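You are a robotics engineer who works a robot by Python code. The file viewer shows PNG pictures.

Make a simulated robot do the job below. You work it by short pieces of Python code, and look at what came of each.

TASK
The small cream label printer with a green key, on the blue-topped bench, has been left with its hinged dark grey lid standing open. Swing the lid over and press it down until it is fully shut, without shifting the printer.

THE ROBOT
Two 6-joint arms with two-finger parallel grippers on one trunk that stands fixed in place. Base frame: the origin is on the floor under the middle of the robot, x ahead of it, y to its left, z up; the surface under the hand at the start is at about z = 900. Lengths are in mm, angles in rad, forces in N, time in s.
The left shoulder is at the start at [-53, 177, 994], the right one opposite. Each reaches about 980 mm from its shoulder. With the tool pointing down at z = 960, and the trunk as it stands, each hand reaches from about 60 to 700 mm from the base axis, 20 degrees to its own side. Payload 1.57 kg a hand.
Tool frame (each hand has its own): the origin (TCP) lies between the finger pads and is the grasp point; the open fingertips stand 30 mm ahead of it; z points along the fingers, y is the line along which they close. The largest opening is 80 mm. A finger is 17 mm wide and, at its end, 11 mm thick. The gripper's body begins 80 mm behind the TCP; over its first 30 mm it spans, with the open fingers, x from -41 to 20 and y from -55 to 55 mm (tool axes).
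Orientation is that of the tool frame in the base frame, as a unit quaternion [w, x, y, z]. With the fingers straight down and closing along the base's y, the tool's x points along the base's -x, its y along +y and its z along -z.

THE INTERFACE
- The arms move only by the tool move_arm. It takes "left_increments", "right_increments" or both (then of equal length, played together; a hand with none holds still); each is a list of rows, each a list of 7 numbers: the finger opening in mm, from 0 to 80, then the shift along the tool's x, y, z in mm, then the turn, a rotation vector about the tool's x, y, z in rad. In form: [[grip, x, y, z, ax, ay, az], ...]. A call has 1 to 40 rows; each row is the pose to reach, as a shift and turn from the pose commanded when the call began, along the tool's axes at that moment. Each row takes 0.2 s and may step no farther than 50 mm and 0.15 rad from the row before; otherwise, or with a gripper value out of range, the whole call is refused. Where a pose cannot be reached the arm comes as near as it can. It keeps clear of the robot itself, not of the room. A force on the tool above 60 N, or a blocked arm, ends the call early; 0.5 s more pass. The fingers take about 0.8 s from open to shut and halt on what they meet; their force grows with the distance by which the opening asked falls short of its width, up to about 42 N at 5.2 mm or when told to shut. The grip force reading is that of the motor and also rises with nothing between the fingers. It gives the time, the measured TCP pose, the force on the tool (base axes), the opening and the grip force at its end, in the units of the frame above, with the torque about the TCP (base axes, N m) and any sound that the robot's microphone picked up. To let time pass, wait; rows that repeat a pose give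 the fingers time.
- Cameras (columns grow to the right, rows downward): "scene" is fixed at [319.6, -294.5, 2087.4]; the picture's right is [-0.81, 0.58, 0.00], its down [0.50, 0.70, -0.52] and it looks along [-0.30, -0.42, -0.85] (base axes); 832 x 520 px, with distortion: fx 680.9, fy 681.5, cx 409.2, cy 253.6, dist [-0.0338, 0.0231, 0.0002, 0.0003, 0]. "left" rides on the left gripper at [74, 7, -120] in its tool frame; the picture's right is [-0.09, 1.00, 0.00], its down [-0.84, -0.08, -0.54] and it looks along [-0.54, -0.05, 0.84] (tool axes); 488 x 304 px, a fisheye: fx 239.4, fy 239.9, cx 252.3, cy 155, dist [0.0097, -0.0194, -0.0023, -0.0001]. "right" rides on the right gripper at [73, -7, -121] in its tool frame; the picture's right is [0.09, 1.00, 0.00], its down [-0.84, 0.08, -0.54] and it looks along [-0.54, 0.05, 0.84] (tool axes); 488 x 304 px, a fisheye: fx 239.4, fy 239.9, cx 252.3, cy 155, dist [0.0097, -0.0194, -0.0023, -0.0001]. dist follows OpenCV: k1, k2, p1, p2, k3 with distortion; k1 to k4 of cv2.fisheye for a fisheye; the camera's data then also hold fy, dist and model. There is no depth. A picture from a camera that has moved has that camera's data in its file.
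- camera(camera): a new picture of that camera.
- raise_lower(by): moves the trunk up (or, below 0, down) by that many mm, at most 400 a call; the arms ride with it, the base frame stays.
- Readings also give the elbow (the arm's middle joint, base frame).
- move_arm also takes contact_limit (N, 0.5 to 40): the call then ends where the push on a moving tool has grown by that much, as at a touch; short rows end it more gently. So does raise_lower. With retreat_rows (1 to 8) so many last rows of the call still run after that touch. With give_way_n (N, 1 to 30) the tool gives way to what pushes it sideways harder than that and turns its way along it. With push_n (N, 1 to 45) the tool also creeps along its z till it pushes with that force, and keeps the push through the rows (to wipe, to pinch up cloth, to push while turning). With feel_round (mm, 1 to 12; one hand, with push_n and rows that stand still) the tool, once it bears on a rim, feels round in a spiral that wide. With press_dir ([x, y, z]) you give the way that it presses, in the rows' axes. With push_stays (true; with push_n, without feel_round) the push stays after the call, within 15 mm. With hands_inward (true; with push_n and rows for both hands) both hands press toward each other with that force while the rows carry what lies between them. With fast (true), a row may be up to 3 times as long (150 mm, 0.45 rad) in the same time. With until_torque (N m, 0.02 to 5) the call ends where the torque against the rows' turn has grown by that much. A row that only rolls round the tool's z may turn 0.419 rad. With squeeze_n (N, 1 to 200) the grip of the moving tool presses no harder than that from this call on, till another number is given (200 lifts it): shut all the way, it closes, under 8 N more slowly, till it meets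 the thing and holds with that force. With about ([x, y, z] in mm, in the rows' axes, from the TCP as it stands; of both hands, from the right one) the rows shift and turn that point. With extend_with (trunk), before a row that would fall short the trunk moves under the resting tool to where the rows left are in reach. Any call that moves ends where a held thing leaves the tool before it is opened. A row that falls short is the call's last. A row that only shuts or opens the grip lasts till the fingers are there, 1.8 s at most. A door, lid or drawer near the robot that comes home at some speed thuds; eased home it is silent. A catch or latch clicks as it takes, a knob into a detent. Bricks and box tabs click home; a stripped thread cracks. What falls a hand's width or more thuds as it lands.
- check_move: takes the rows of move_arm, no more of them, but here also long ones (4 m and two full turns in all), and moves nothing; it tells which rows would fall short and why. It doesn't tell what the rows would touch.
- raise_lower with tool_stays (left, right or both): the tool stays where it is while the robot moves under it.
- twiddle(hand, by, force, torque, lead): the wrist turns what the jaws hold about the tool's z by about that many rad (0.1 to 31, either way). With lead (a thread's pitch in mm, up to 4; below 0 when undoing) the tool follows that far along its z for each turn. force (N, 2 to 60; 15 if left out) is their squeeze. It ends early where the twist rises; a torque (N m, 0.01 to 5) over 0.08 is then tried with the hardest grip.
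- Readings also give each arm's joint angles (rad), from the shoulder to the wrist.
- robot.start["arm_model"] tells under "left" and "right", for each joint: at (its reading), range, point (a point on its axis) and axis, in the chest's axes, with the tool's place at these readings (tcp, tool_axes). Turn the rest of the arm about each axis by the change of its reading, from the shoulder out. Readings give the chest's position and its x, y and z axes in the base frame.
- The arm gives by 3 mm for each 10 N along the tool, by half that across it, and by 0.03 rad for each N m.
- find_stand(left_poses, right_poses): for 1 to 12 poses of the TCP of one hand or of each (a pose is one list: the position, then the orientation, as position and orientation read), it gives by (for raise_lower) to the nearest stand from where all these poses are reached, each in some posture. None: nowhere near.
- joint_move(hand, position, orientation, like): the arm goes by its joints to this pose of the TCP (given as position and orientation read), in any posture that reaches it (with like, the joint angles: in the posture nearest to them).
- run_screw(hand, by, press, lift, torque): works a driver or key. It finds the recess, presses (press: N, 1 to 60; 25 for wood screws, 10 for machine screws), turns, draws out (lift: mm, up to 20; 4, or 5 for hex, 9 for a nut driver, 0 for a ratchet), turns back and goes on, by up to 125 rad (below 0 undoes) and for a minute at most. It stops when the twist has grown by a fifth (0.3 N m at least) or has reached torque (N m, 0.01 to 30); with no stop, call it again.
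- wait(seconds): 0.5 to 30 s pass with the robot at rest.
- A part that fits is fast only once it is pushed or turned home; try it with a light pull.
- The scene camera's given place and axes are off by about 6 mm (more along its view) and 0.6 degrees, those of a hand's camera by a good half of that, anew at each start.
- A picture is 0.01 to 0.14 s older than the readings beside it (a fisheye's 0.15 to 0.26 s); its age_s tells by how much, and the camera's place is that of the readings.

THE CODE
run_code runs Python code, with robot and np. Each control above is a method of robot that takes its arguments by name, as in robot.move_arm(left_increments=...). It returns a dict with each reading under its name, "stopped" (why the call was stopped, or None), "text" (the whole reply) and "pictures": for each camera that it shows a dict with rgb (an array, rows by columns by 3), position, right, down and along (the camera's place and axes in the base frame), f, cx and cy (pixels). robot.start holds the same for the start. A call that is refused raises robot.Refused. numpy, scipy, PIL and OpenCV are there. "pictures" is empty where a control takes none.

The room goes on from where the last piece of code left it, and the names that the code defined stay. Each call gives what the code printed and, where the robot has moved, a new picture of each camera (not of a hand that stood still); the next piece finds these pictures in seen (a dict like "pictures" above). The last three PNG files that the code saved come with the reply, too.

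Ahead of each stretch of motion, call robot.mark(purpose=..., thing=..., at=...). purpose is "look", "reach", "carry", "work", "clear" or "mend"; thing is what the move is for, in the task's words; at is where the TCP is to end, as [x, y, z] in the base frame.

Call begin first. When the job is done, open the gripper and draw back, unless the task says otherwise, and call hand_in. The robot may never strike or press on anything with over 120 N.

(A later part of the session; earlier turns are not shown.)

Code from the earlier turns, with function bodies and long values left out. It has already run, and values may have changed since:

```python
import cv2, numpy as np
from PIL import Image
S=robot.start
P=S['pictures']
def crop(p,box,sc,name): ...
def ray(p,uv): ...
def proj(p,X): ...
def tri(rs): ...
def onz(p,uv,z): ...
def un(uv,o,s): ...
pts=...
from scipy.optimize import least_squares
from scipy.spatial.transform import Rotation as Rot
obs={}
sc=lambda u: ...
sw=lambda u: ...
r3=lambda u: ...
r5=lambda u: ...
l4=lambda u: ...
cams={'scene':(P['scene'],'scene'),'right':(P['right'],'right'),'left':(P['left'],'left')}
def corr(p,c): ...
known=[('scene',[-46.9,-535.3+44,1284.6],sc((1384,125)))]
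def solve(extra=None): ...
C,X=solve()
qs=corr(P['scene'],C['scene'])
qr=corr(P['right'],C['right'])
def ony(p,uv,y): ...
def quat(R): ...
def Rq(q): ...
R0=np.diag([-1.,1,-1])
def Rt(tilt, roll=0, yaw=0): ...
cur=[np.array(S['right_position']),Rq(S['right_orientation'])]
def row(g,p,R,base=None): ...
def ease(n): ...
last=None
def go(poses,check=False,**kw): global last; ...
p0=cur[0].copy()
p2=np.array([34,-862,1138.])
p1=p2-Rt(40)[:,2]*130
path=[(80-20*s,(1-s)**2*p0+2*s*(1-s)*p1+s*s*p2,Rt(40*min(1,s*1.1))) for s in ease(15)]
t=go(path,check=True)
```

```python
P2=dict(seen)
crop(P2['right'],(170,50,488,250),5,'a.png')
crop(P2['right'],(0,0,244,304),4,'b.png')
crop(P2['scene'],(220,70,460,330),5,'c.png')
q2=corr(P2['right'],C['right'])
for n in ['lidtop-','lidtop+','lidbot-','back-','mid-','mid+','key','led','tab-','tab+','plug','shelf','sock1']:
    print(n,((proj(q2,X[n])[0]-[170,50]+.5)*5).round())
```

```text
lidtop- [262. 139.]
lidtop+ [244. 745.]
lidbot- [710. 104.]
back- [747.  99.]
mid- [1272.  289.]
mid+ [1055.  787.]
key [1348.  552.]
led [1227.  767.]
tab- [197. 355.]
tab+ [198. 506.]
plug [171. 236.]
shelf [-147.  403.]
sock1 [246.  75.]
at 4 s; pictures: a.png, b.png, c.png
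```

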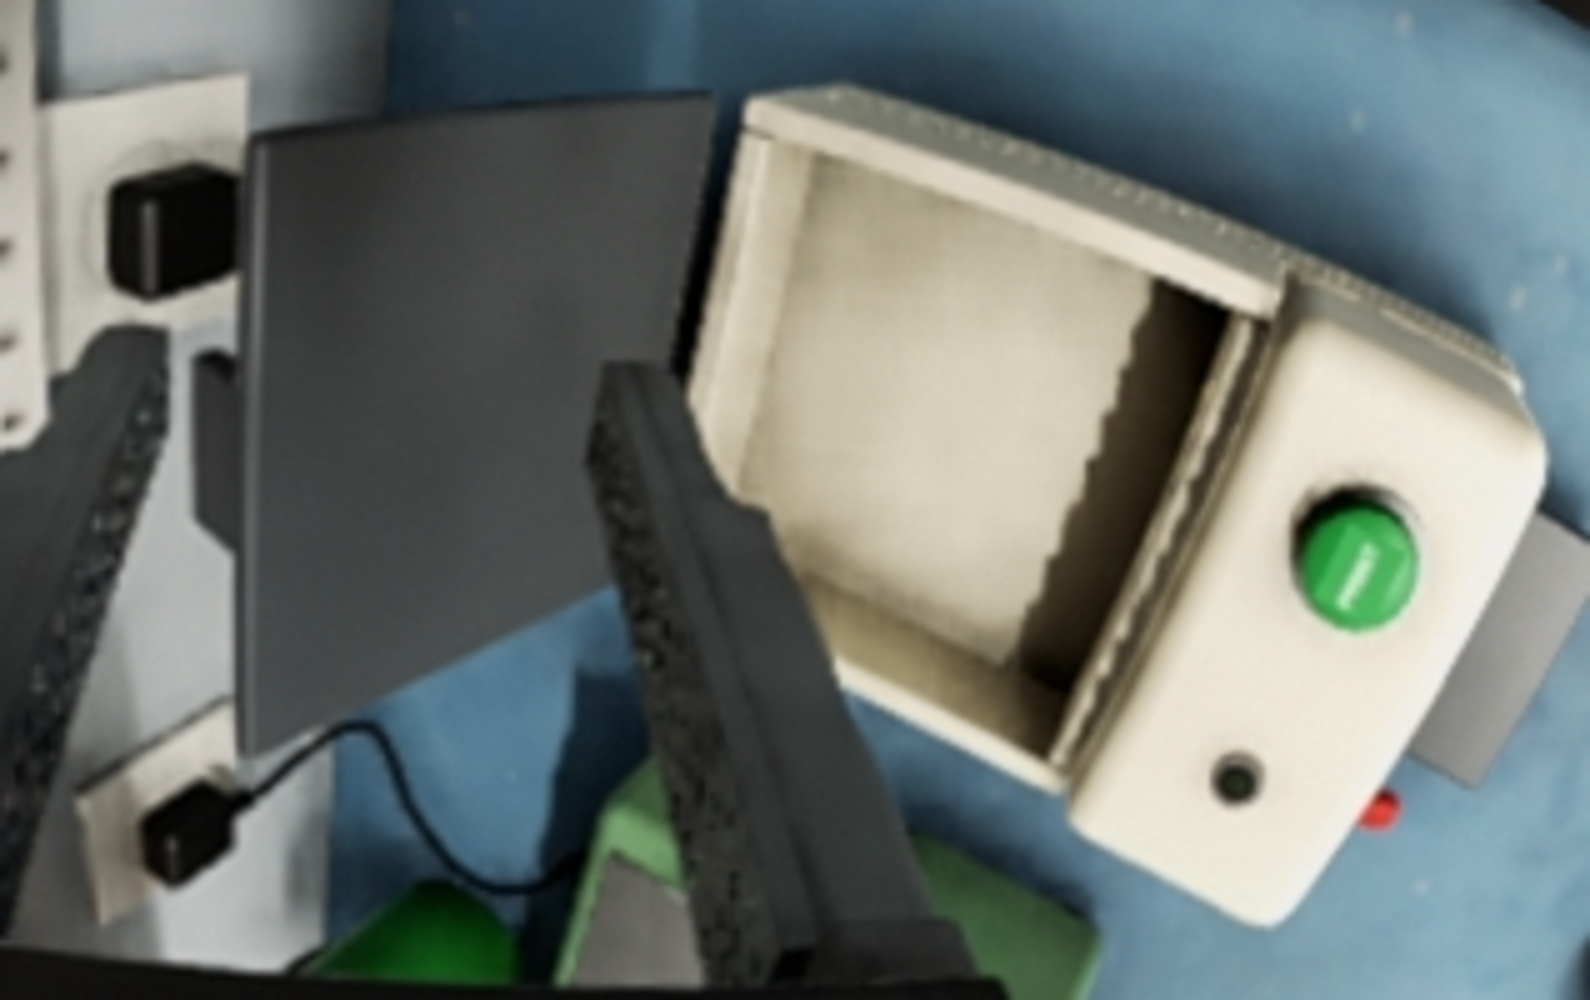

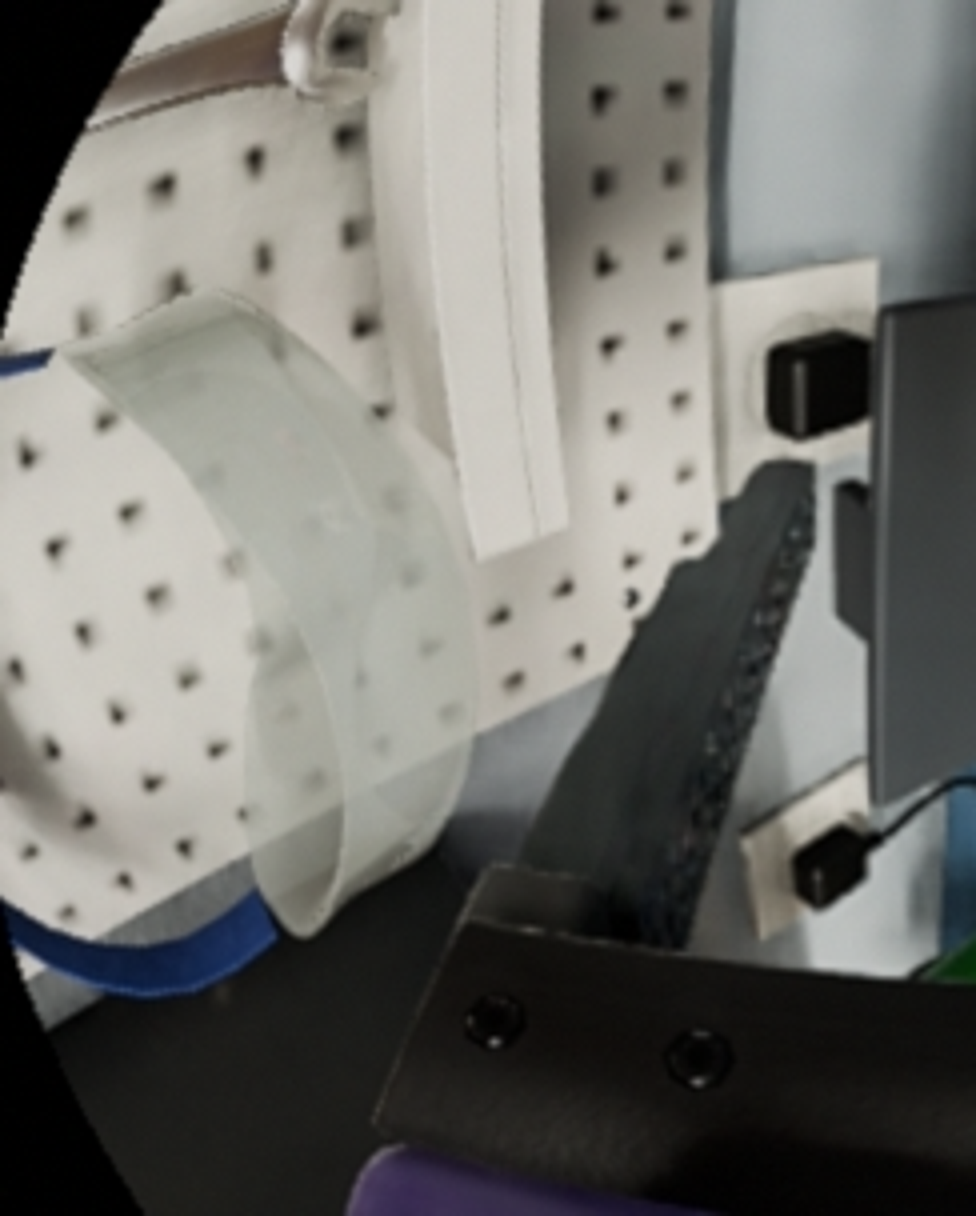

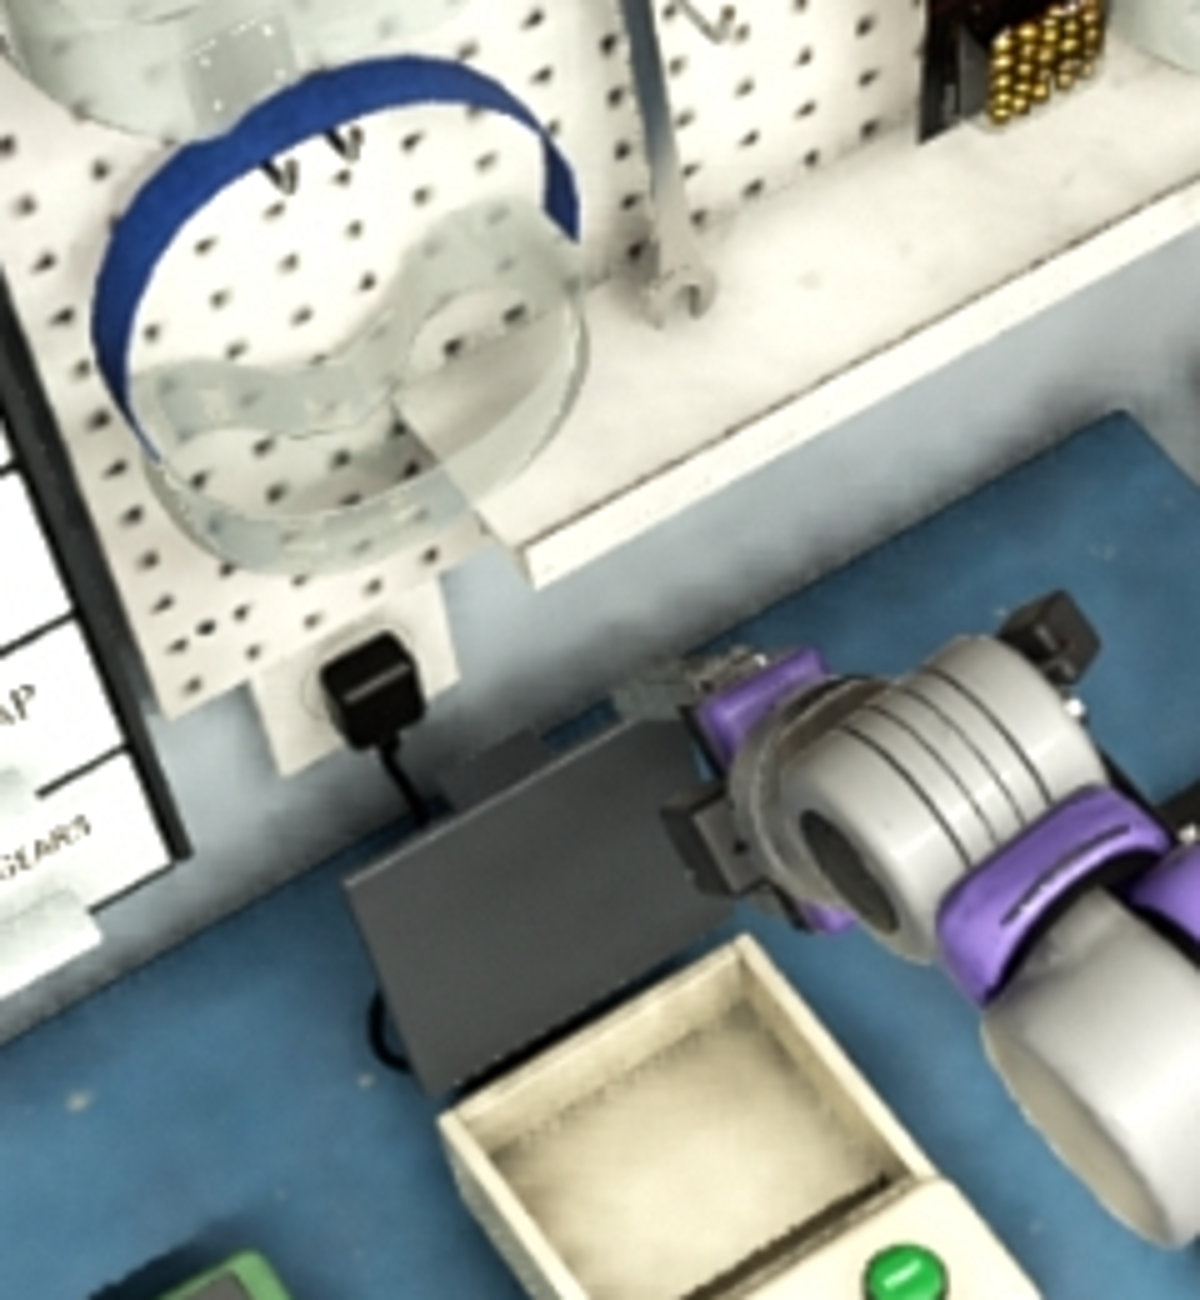

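```python
cams['r2']=(P2['right'],'right')
a5=lambda u:un(u,(170,50),5)
for n,u in {'lidtop-':(258,134),'lidtop+':(246,757),'lidbot-':(714,97),'back-':(748,100),'mid-':(1280,290),'mid+':(1062,795),'key':(1360,567),'led':(1237,779),'tab-':(196,358),'tab+':(198,515),'sock1':(248,73),'plug':(170,233),'tray+':(1475,788)}.items(): obs[n]['r2']=a5(u)
obs['shelf']['r2']=l4((566,526))
obs['gog']={'scene':un((578,240),(220,70),5),'r2':l4((52,352))}
C,X=solve()
qs=corr(P['scene'],C['scene']);q2=corr(P2['right'],C['right'])
def onx(p,uv,x):
    o,d=ray(p,uv);return o+d*(x-o[0])/d[0]
for u in [(250,133),(268,137),(708,91),(714,99),(1290,270),(1312,312),(1510,412),(843,85)]: print(u,onx(q2,a5(u),X['lidtop-'][0]).round(1))
Rm=Rq(last['right_orientation']);pm=np.array(last['right_position'])
for v in [(8.5,29.4,30),(-8.5,29.4,30),(8.5,40.4,30),(8.5,-29.4,30),(-8.5,-29.4,30)]:
    print(v,((proj(q2,pm+Rm@v)[0]-[170,50]+.5)*5).round())
```

```text
16.600188559248345 {'scene': array([-2.2151e+00, -3.4000e-02,  2.1110e+00, -2.3000e-03, -1.2000e-02,
       -3.0000e-04]), 'right': array([ 2.5952e+00, -1.1931e+00, -1.9390e-01,  1.0000e-04,  1.4000e-03,
        1.0000e-04]), 'left': array([-1.1018e+00, -4.8440e-01, -7.9580e-01,  3.2000e-03, -3.3000e-03,
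        3.0000e-04])}
lidtop- [   9.8 -923.4 1097. ]
lidtop+ [ 145.3 -922.3 1097.4]
lidbot- [  10.1 -899.9  977.8]
lidbot+ [ 145.1 -899.1  978.3]
back- [   9.4 -894.7  969.5]
back+ [ 146.  -893.5  969.6]
key [  47.8 -730.9  991.7]
led [ 106.8 -731.5  988.1]
tray- [  38.2 -648.3  917.4]
tray+ [ 115.3 -647.9  917.8]
mid- [   8.8 -767.1  969.5]
mid+ [ 144.7 -765.7  971.6]
tab- [  58.7 -943.2 1092.3]
tab+ [  97.1 -946.2 1089.2]
footfront- [   9.6 -696.4  913.3]
roll [ 146.  -518.3  928.6]
rul1 [ 261.5 -621.3  903.8]
rul2 [ 409.4 -613.2  903.9]
pad1 [  69.3 -437.5  914.7]
pad2 [  70.9 -577.   906. ]
card1 [-166.9 -473.4  904.1]
redbtn [ 266.3 -714.9  938.9]
knob [ 395.4 -702.7  940.7]
wb [ 585.8 -789.6  946.4]
pegc [  157.5 -1047.7  1059.2]
plug [   78.9 -1046.5  1012.6]
sock1 [   37.8 -1061.3   969.9]
shelf [  46.6 -947.6 1161.6]
gog [  -9.8 -992.5 1255.7]
(250, 133) [   9.8 -925.5 1097. ]
(268, 137) [   9.8 -921.8 1096.4]
(708, 91) [   9.8 -904.5  971.7]
(714, 99) [   9.8 -899.3  979.1]
(1290, 270) [   9.8 -764.1  934.8]
(1312, 312) [   9.8 -759.1  971.3]
(1510, 412) [   9.8 -708.3  969.7]
(843, 85) [   9.8 -894.6  904.7]
(8.5, 29.4, 30) [599. 366.]
(-8.5, 29.4, 30) [579. 471.]
(8.5, 40.4, 30) [674. 374.]
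(8.5, -29.4, 30) [176. 331.]
(-8.5, -29.4, 30) [176. 439.]
at 4 s; pictures: none, as the robot has not moved
```

```python
H=np.array([33.,-899,971.5]);L=128.
def cage(th,tilt,g,d,clear=0.):
    R=Rt(tilt);t=np.radians(th);E=H+L*np.array([0,np.cos(t),np.sin(t)])
    de=np.radians(th-(90-tilt))
    ye=-g/2+2+clear+(d*np.tan(-de) if de<0 else 0)
    return (g,E-R@np.array([0,ye,30-d]),R)
cur[0],cur[1]=pm,Rm
g,pe,Re=cage(101.2,40,60,26,5);print(pe)
ps=cur[0].copy()
path=[(60,ps+(pe-ps)*s,Re) for s in ease(6)]
print(go(path+[cage(t,40,30,18) for t in (90,70,50,25)],check=True))
robot.mark(purpose='reach',thing='lid of the label printer',at=pe.tolist())
r=go(path)
```

```text
[  33.         -903.67182433 1085.34232263]
every row is in reach
time: 5.1
right_position: [33.1, -905.4, 1085.5]
right_orientation: [-0.002, 0.0, 0.939, -0.344]
right_wrist_force: [-0.6, -0.3, 0.8]
right_torque: [-0.02, -0.01, 0.02]
right_finger_gap: 58.8
right_finger_force: 0.0
right_joint angles: [1.487, 0.531, 0.0, 1.658, 0.065, 0.859, -1.459]
right_elbow: [1.3, -352.2, 1285.4]
right joints allow a turn about the tool's z of: [4.363, -1.396]
trunk travel left (down, up): [-277.0, 51.0]
chest position: [-84.4, 1.1, 998.7]
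chest axes: [[0.9901, 0.0, -0.1403], [0.0, 1.0, 0.0001], [0.1403, -0.0001, 0.9901]]
at 5 s; pictures: scene, right
```

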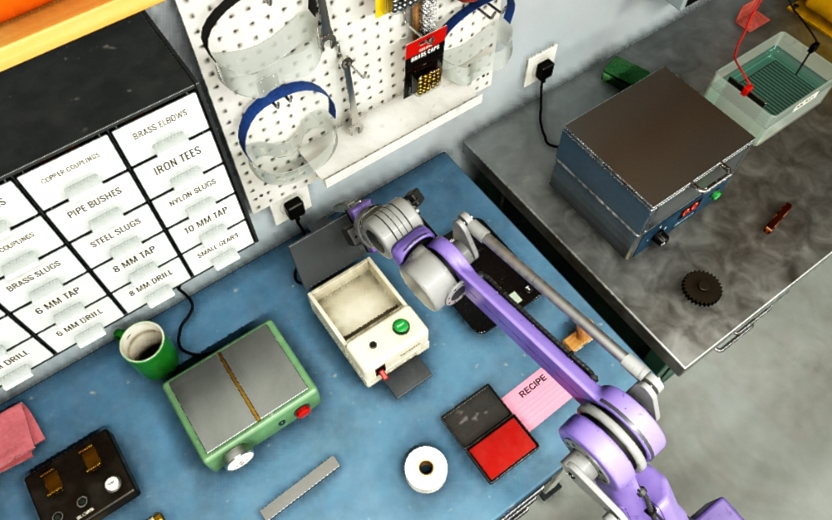

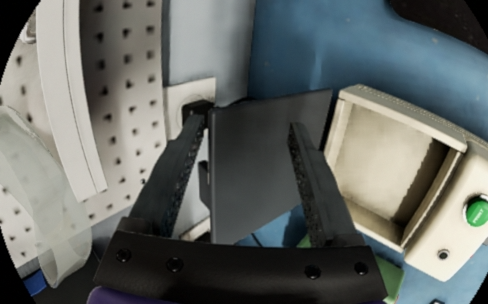

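```python
P3=dict(seen)
ths=np.linspace(101.2,52,25)
path=[cage(101.2,40,60,24,2)]
for th in ths:
    g=float(np.interp(th,[70,85,101.2],[26,38,60])); d=float(np.interp(th,[70,101.2],[17,22]))
    path.append(cage(th,40,g,d))
print(np.linalg.norm(np.diff([cur[0]]+[p for g,p,R in path],axis=0),axis=1).round(1))
robot.mark(purpose='work',thing='lid of the label printer',at=path[-1][1].tolist())
r=go(path,contact_limit=4)
print(path[-1][1])
```

```text
[3.6 2.8 4.1 4.1 4.  4.  3.9 3.9 3.8 3.8 4.1 4.1 4.1 4.1 4.  4.  4.  4.4
 4.6 4.6 4.6 4.6 4.6 4.6 4.6 4.6]
time: 6.9
right_position: [32.6, -889.9, 1090.9]
right_orientation: [-0.002, 0.0, 0.939, -0.345]
right_wrist_force: [-0.2, -0.1, 0.3]
right_torque: [0.0, 0.01, -0.01]
right_finger_gap: 46.3
right_finger_force: 0.0
right_joint angles: [1.487, 0.476, 0.0, 1.669, 0.065, 0.857, -1.457]
right_elbow: [5.2, -336.1, 1293.4]
right joints allow a turn about the tool's z of: [4.363, -1.396]
trunk travel left (down, up): [-277.0, 51.0]
chest position: [-84.5, 1.1, 998.7]
chest axes: [[0.9901, 0.0, -0.1403], [0.0, 1.0, 0.0001], [0.1403, -0.0001, 0.9901]]
stopped in row 7 (right hand): the force on the tool changed by as much as was asked; the commanded pose now lies on the row's line, as far along as the tool got
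[  33.         -803.41260336 1075.25329052]
at 7 s; pictures: scene, right
```

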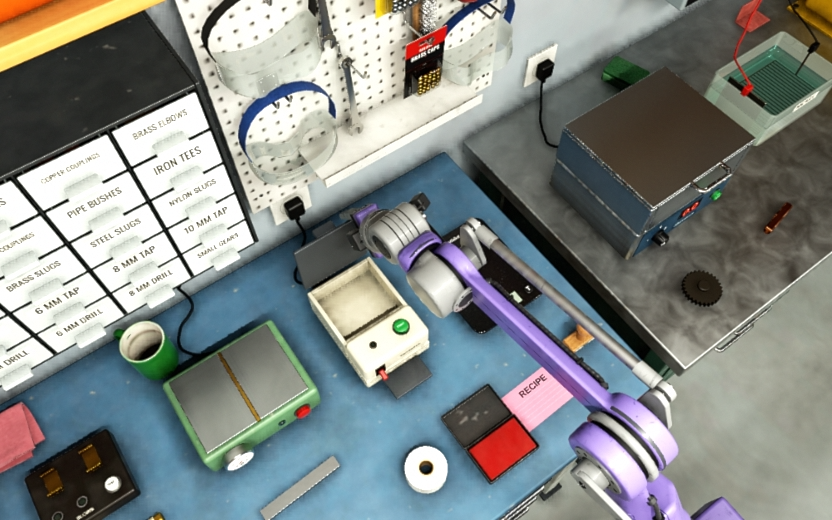

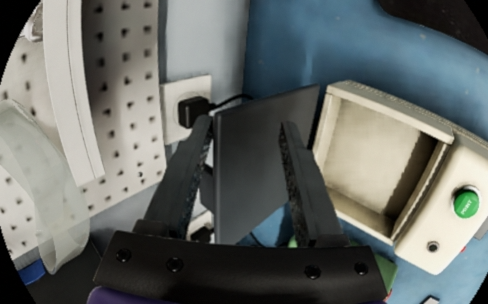

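```python
P4=dict(seen)
def lidpts(th):
    t=np.radians(th);u=np.array([0,np.cos(t),np.sin(t)])
    return np.array([[x,H[1],H[2]]+u*rr for x,rr in [(9.8,7),(9.8,L),(145.3,L),(145.3,7)]])
def over(p,c,box,s,name,ths):
    q=corr(p,c);im=np.array(Image.fromarray(p['rgb']).crop(box).resize(((box[2]-box[0])*s,(box[3]-box[1])*s),Image.BICUBIC))
    im=(255*(im/255.)**0.7).astype(np.uint8)
    f=lambda Y:((proj(q,Y)-box[:2]+.5)*s).astype(int)
    for th,col in zip(ths,[(255,0,0),(0,255,0),(255,255,0)]):
        for u in f(lidpts(th)): cv2.circle(im,tuple(map(int,u)),4,col,-1)
    for u in f([X[n] for n in('back-','back+','mid-','mid+','key','led','tray-','tray+')]): cv2.circle(im,tuple(map(int,u)),4,(255,0,255),-1)
    Image.fromarray(im).save(name)
over(P4['right'],C['right'],(150,60,488,280),4,'a.png',[95,90])
over(P4['scene'],C['scene'],(270,190,450,410),5,'b.png',[95,90])
```

```text
at 7 s; pictures: a.png, b.png
```

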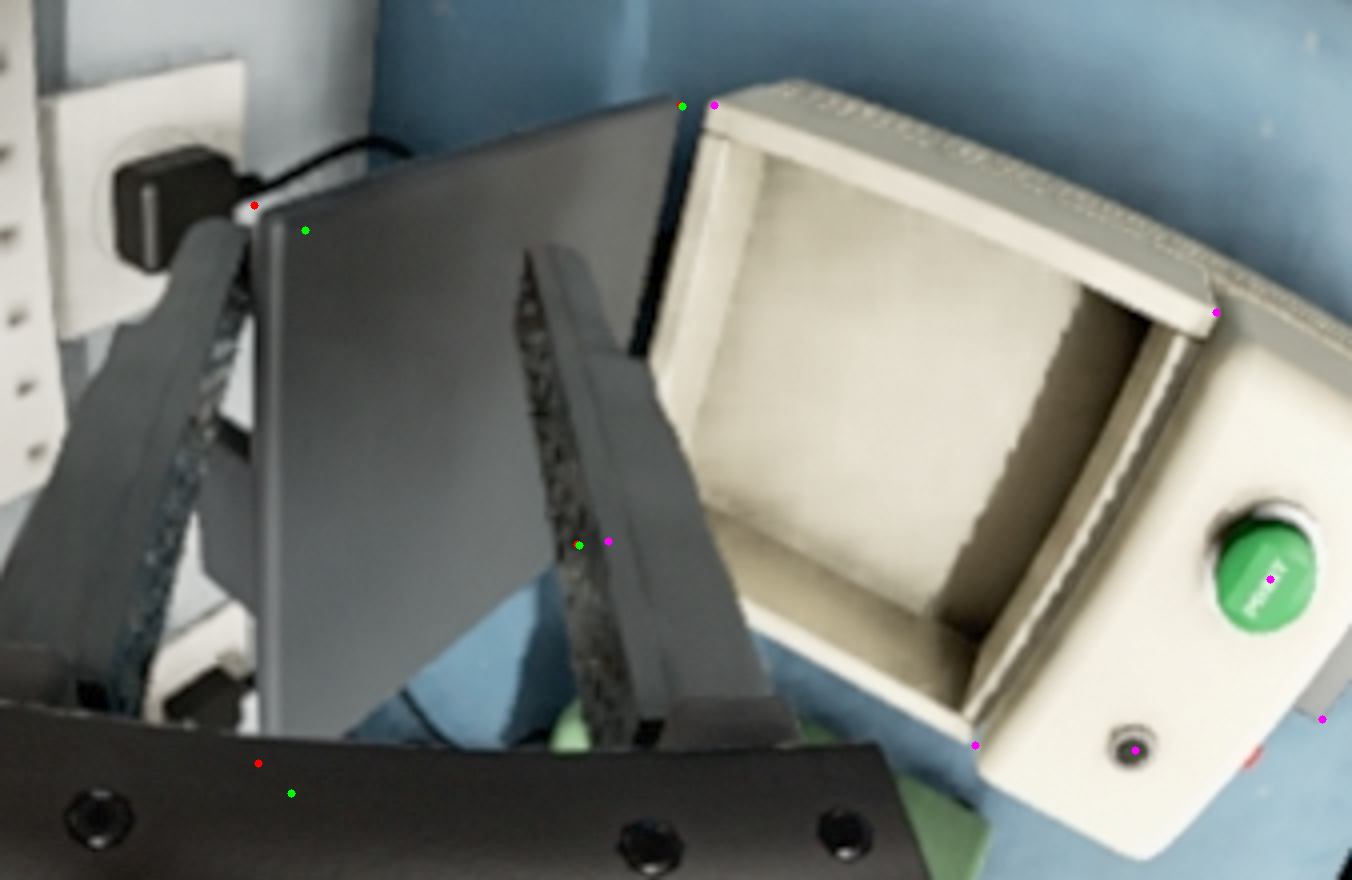

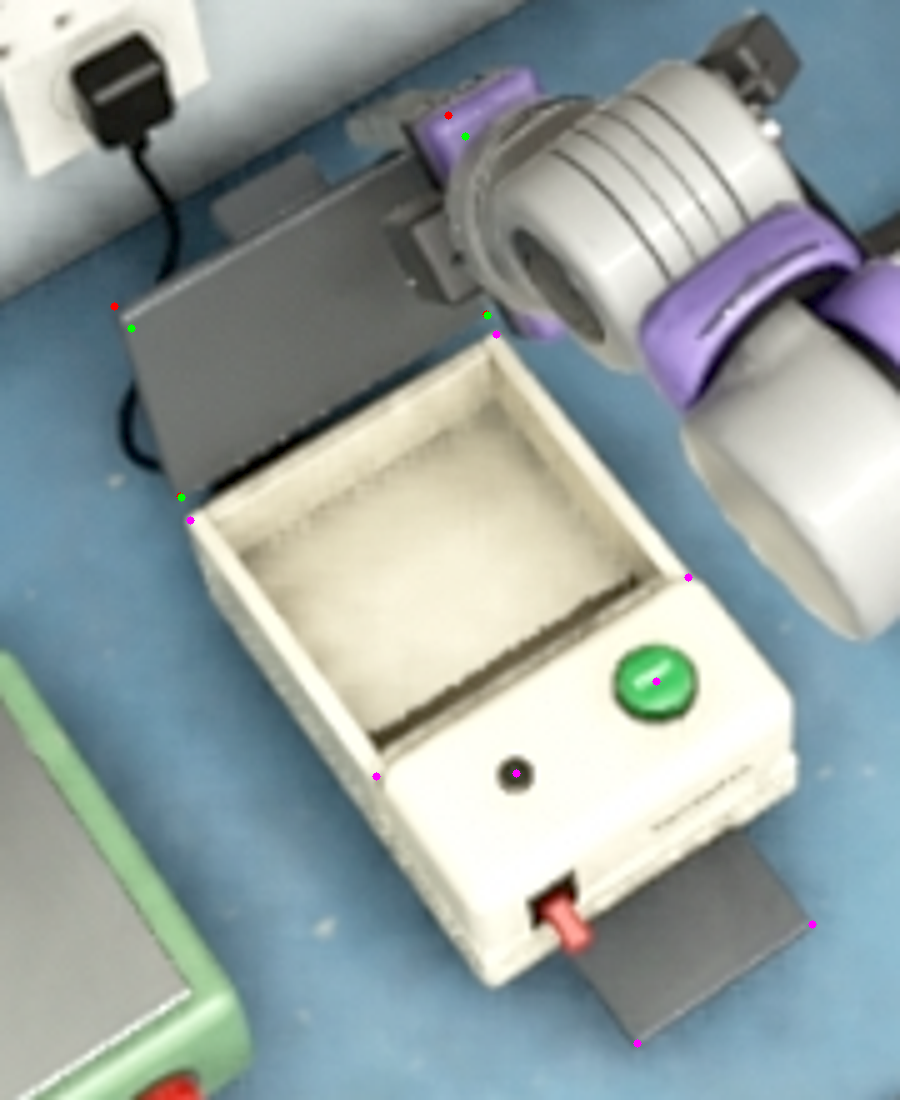

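```python
path=[]
for th in np.linspace(90.3,52,19):
    g=float(np.interp(th,[55,70],[27,47])); d=float(np.interp(th,[70,92],[17,22]))
    path.append(cage(th,40,g,d))
print(np.diff([cur[0]]+[p for g,p,R in path],axis=0).round(1)[:3])
robot.mark(purpose='work',thing='lid of the label printer',at=path[-1][1].tolist())
r=go(path,contact_limit=6)
print(path[-1][1])
P5=r['pictures'];print(P5.keys())
if 'right' in P5:
    over(P5['right'],C['right'],(150,30,488,280),4,'a.png',[52,45])
    over(P5['scene'],C['scene'],(270,190,450,410),5,'b.png',[52,45])
```

```text
[[ 0.4 12.1  1.2]
 [ 0.   5.1  0.3]
 [ 0.   5.1  0.1]]
time: 11.5
right_position: [33.0, -802.8, 1075.3]
right_orientation: [-0.001, -0.001, 0.941, -0.339]
right_wrist_force: [-0.9, 0.1, -0.2]
right_torque: [0.04, 0.0, 0.0]
right_finger_gap: 27.0
right_finger_force: 0.1
right_joint angles: [1.47, 0.236, 0.0, 1.806, 0.056, 0.867, -1.442]
right_elbow: [1.5, -253.9, 1322.6]
right joints allow a turn about the tool's z of: [4.363, -1.571]
trunk travel left (down, up): [-277.0, 51.0]
chest position: [-84.5, 1.1, 998.7]
chest axes: [[0.9901, 0.0, -0.1403], [0.0, 1.0, 0.0001], [0.1403, -0.0001, 0.9901]]
[  33.         -803.02958114 1074.93189671]
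dict_keys([])
at 12 s; pictures: scene, right
```

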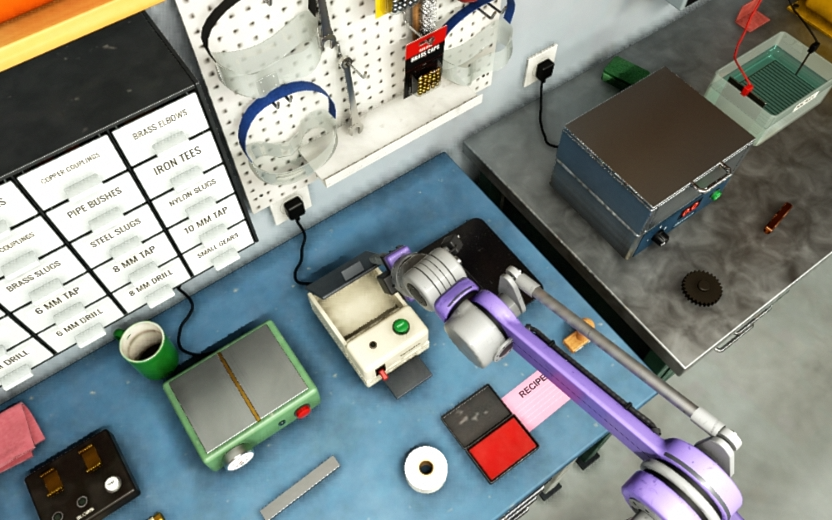

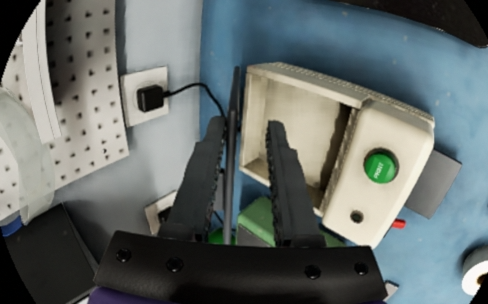

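```python
P5=dict(seen)
over(P5['right'],C['right'],(150,30,488,280),4,'a.png',[52,45])
over(P5['scene'],C['scene'],(270,190,450,410),5,'b.png',[52,45])
```

```text
at 12 s; pictures: a.png, b.png
```

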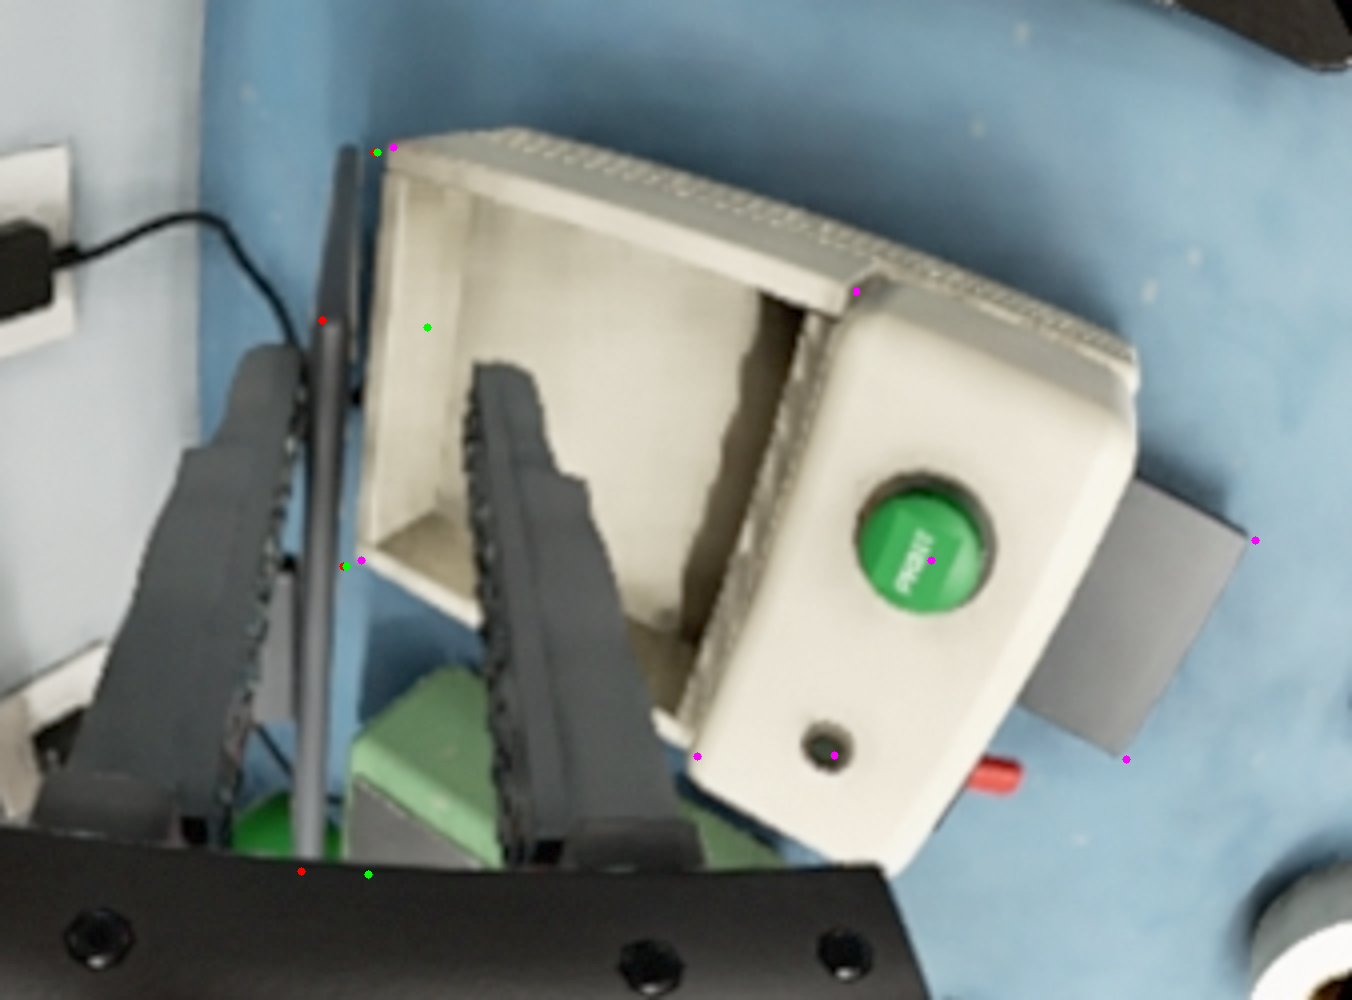

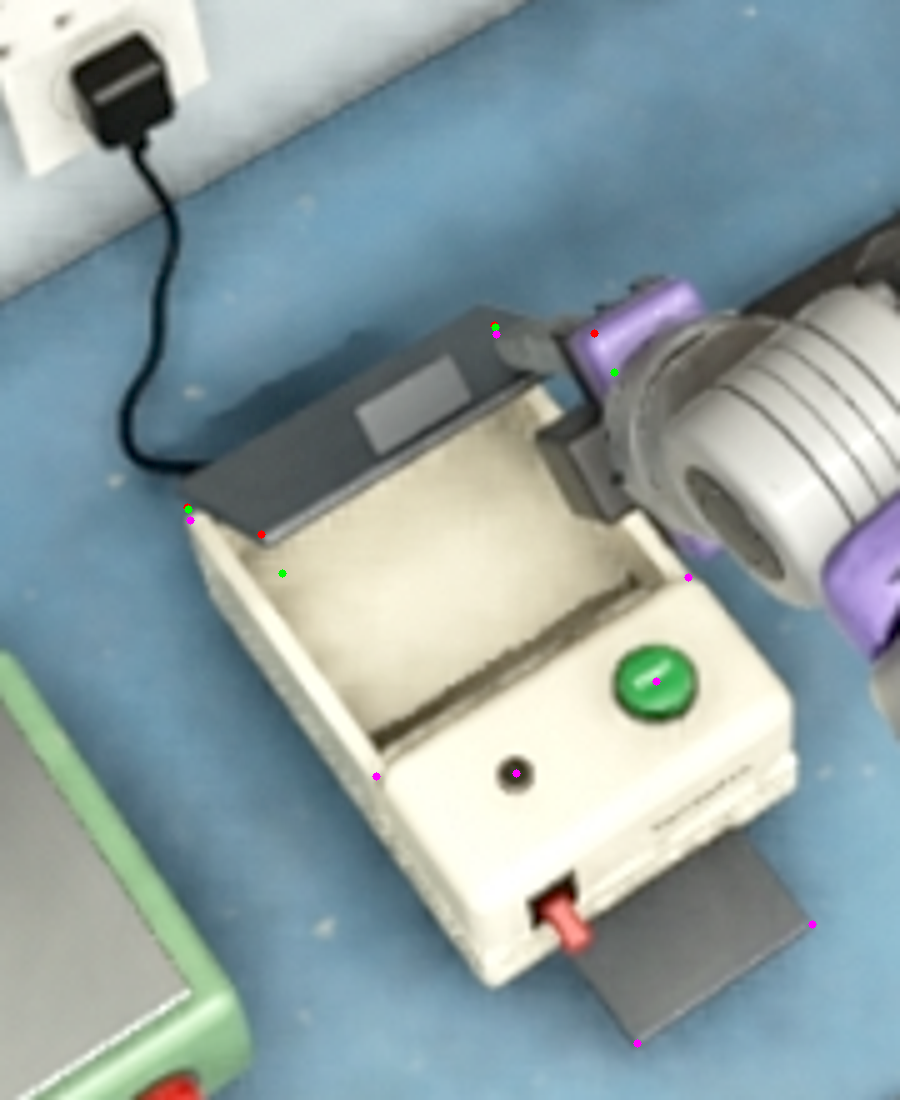

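```python
q5=corr(P5['right'],C['right'])
a4=lambda u:un(u,(150,30),4); s5=lambda u:un(u,(270,190),5)
for n,u in {'bot':(349,145),'top':(331,322),'back':(388,143),'mid':(849,286),'deck':(868,305),'deckf':(1130,420)}.items(): print(n,onx(q5,a4(u),9.8).round(1))
print('bot-',tri([ray(q5,a4((345,145))),ray(qs,s5((485,303)))]))
print('bot+',onx(qs,s5((178,483)),145.3),'top+',onx(qs,s5((266,543)),145.3))
print('tab-',tri([ray(q5,a4((292,572))),ray(qs,s5((473,402)))]),'tab+',tri([ray(q5,a4((296,722))),ray(qs,s5((381,456)))]))
print('tab top',onx(qs,s5((447,356)),58),onx(qs,s5((355,409)),97))
print('key',tri([ray(q5,a4((924,555))),ray(qs,s5((655,680))),ray(q2,a5((1360,567)))]))
print('led',tri([ray(q5,a4((828,747))),ray(qs,s5((515,773))),ray(q2,a5((1237,779)))]))
q3=corr(P3['right'],C['right']);q4=corr(P4['right'],C['right'])
print('bot P4',onx(q4,un((680,100),(150,60),4),9.8),onx(q4,un((668,94),(150,60),4),9.8),'top',onx(q4,un((270,218),(150,60),4),9.8))
over(P5['right'],C['right'],(190,50,310,200),8,'a.png',[])
```

```text
bot [   9.8 -904.1  976.8]
top [   9.8 -818.8 1072. ]
back [   9.8 -900.5  964.7]
mid [   9.8 -769.9  963.7]
deck [   9.8 -763.1  972.7]
deckf [   9.8 -703.1  973.1]
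bot- (array([   8.63761063, -901.88268466,  981.36062206]), [0.4, 0.4])
bot+ [ 145.3        -896.94965636  992.30700679] top+ [ 145.3        -817.19807887 1070.32585264]
tab- (array([  58.69063421, -822.99001712, 1072.26201423]), [1.3, 1.3]) tab+ (array([  96.12375097, -822.59931345, 1071.90615239]), [0.4, 0.4])
tab top [  58.         -839.18008625 1077.72974397] [  97.         -834.9616168  1086.63241631]
key (array([  47.71103745, -731.68114203,  991.80210052]), [1.0, 0.3, 0.8])
led (array([ 106.78938624, -732.3138792 ,  987.41588152]), [1.4, 0.3, 1.2])
bot P4 [   9.8        -901.71600011  974.15688092] [   9.8        -905.9685668   972.14032082] top [   9.8        -905.18983071 1100.40295084]
at 12 s; pictures: a.png
```

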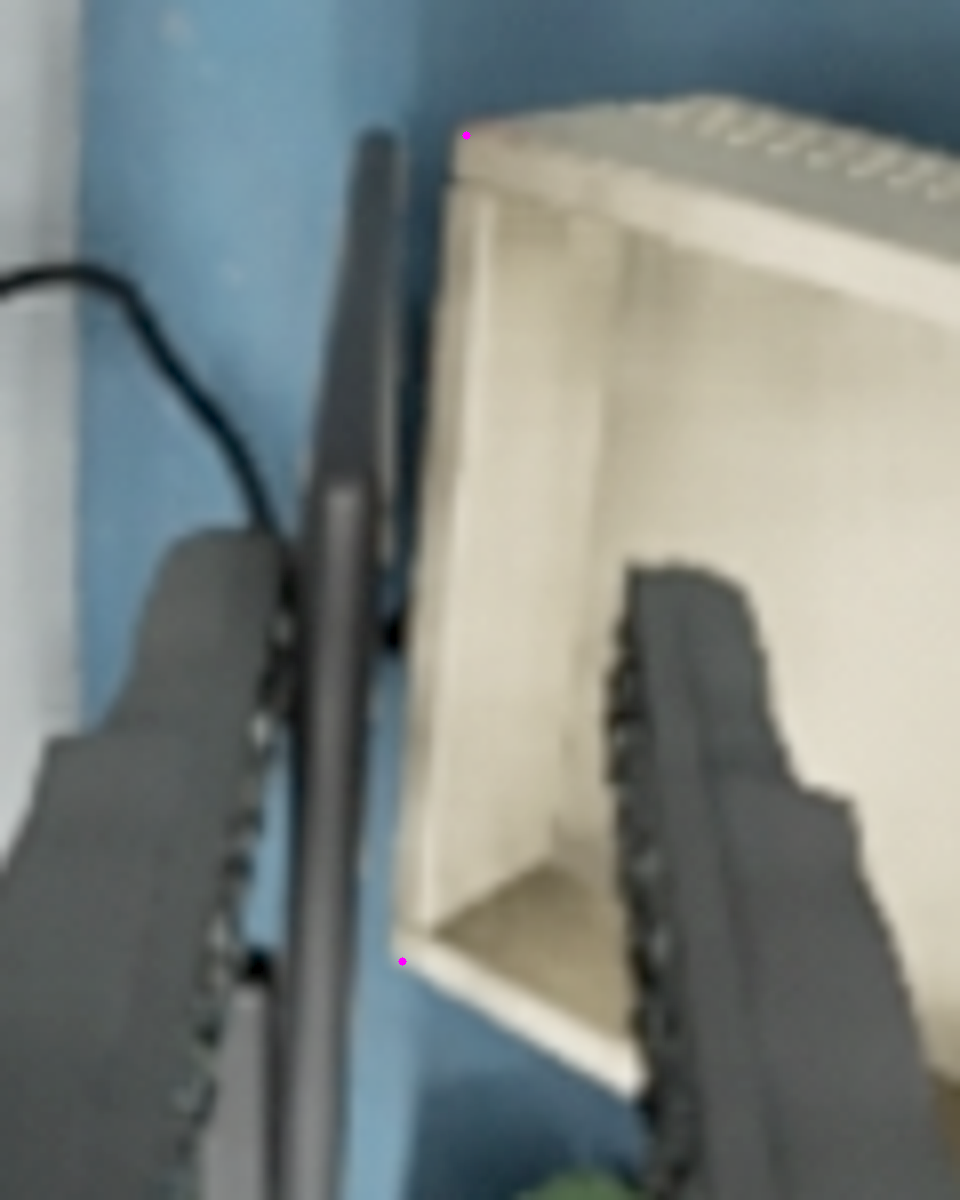

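```python
H=np.array([33.,-897.5,980.]);L=121.
F0=cur[0]+cur[1]@np.array([0,-13.5,30]);v=F0-H
rho=np.hypot(v[1],v[2]);a0=np.degrees(np.arctan2(v[2],v[1]));print(F0,rho,a0)
path=[]
for s in np.linspace(0,1,17)[1:]:
    a=np.radians(a0+(11.5-a0)*s);R=Rt(40-37*s)
    F=H+rho*np.array([0,np.cos(a),np.sin(a)])
    path.append((27,F-R@np.array([0,-13.5,30]),R))
print(F,path[-1][1])
t=go(path+[(0,np.array([33,-800,990.]),Rt(0))],check=True);print(t)
if 'every row' in t:
    robot.mark(purpose='work',thing='lid of the label printer',at=path[-1][1].tolist())
    r=go(path,contact_limit=6)
```

```text
[  33.         -832.65480941 1060.62819615] 103.46885887471679 51.192034951096396
[  33.         -796.10830903 1000.62837267] [  33.         -781.05673162 1029.8807233 ]
every row is in reach
time: 15.2
right_position: [31.2, -780.6, 1029.9]
right_orientation: [0.0, -0.002, 1.0, -0.024]
right_wrist_force: [0.0, -0.3, -0.4]
right_torque: [0.01, 0.0, -0.01]
right_finger_gap: 27.0
right_finger_force: 0.0
right_joint angles: [1.489, 0.552, 0.0, 1.658, 0.136, 1.513, -1.491]
right_elbow: [2.4, -356.0, 1281.4]
right joints allow a turn about the tool's z of: [4.363, -1.396]
trunk travel left (down, up): [-277.0, 51.0]
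chest position: [-84.4, 1.2, 998.7]
chest axes: [[0.9901, 0.0, -0.1403], [0.0, 1.0, 0.0], [0.1403, 0.0, 0.9901]]
heard: thud
at 15 s; pictures: scene, right
```

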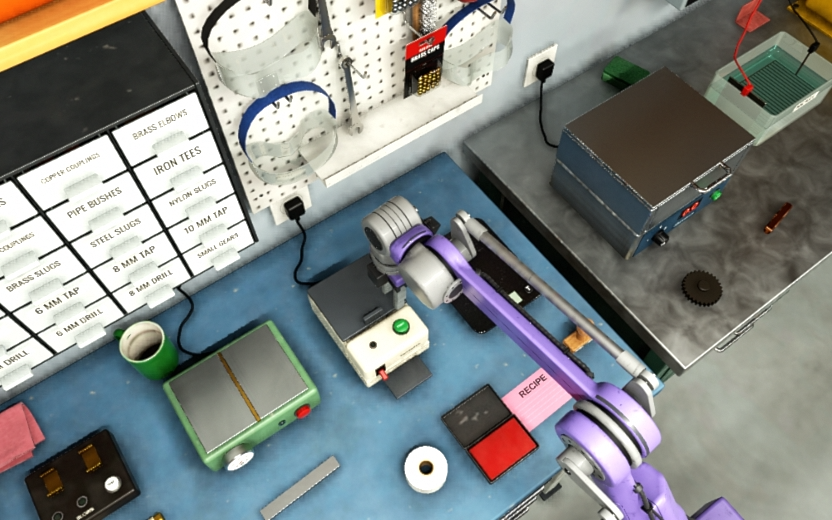

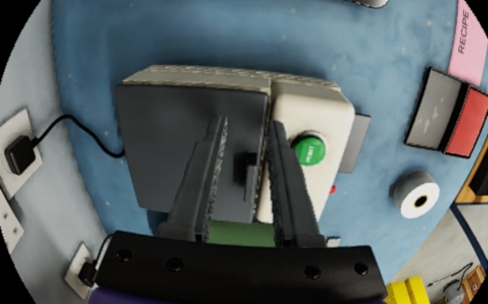

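```python
P6=dict(seen)
over(P6['right'],C['right'],(100,50,380,250),5,'a.png',[0,-4,5])
over(P6['scene'],C['scene'],(290,240,450,410),6,'b.png',[0,-4,5])
```

```text
at 15 s; pictures: a.png, b.png
```

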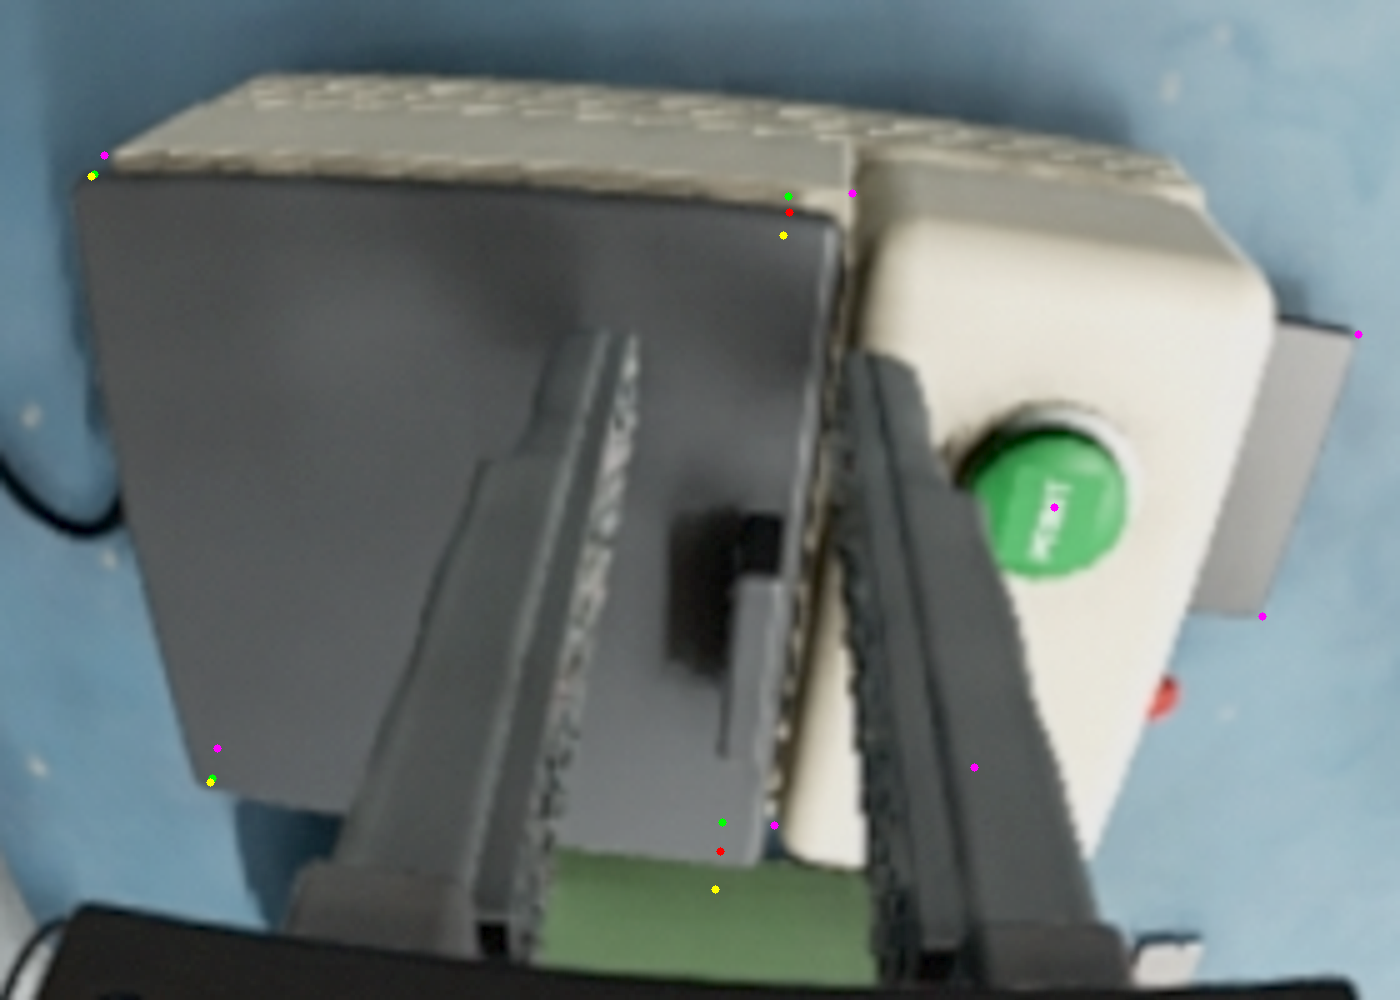

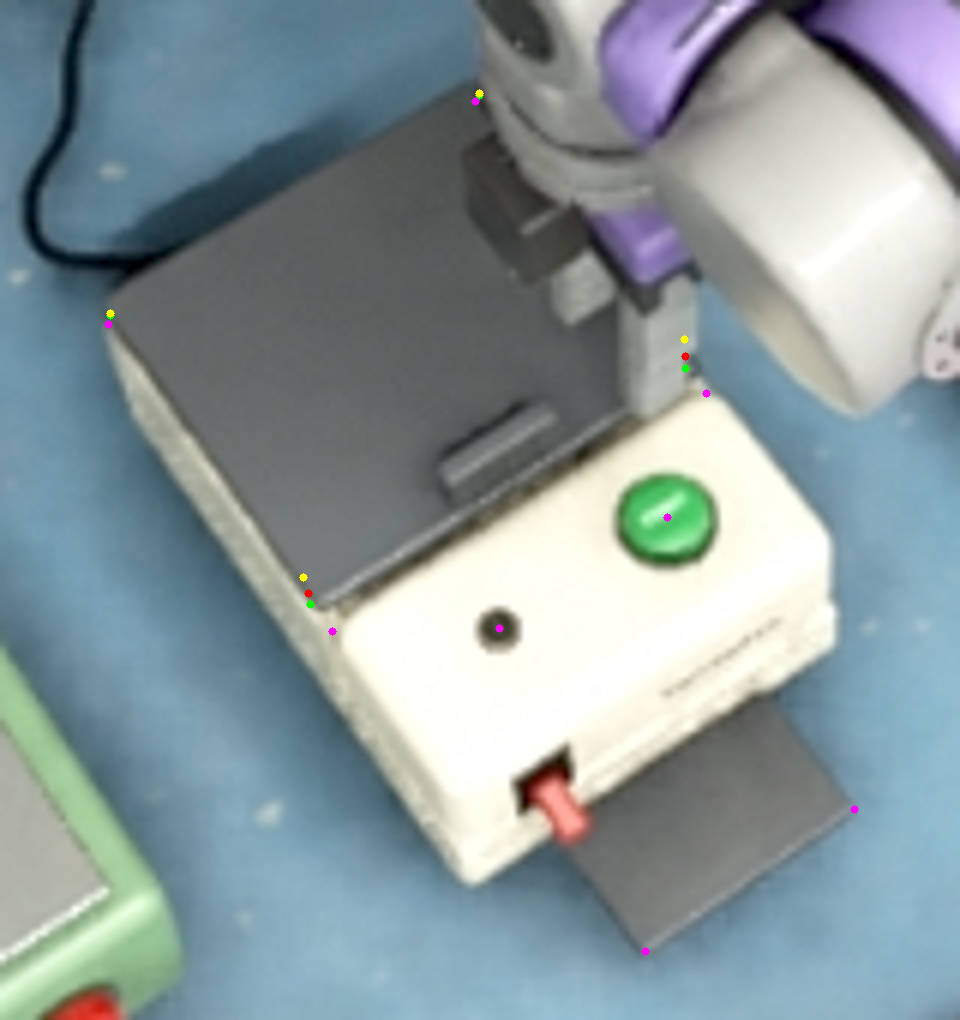

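```python
cur[0]=np.array(last['right_position'])
ps=cur[0].copy();pa=np.array([37,-794,1020.])
path=[(27*(1-s),ps+(pa-ps)*np.array([s,s,s**1.5]),Rt(3*(1-s))) for s in np.linspace(0,1,5)[1:]]
path+=[(0,np.array([37,-794,z]),Rt(0)) for z in [1017.5]+list(np.arange(1015.5,999,-1.5))]
robot.mark(purpose='work',thing='lid of the label printer',at=[37,-794,1008])
r=go(path,contact_limit=12)
```

```text
time: 18.0
right_position: [36.8, -794.0, 1013.8]
right_orientation: [-0.001, 0.0, 1.0, 0.0]
right_wrist_force: [0.0, -1.2, 3.2]
right_torque: [-0.03, 0.0, 0.03]
right_finger_gap: 0.0
right_finger_force: 30.8
right_joint angles: [1.48, 0.637, 0.0, 1.651, 0.14, 1.559, -1.482]
right_elbow: [3.7, -382.0, 1267.9]
right joints allow a turn about the tool's z of: [4.363, -1.396]
trunk travel left (down, up): [-277.0, 51.0]
chest position: [-84.5, 1.4, 998.6]
chest axes: [[0.9901, 0.0, -0.1404], [0.0, 1.0, -0.0002], [0.1404, 0.0002, 0.9901]]
stopped in row 12 (right hand): the force on the tool changed by as much as was asked; the commanded pose now lies on the row's line, as far along as the tool got
at 18 s; pictures: scene, right
```

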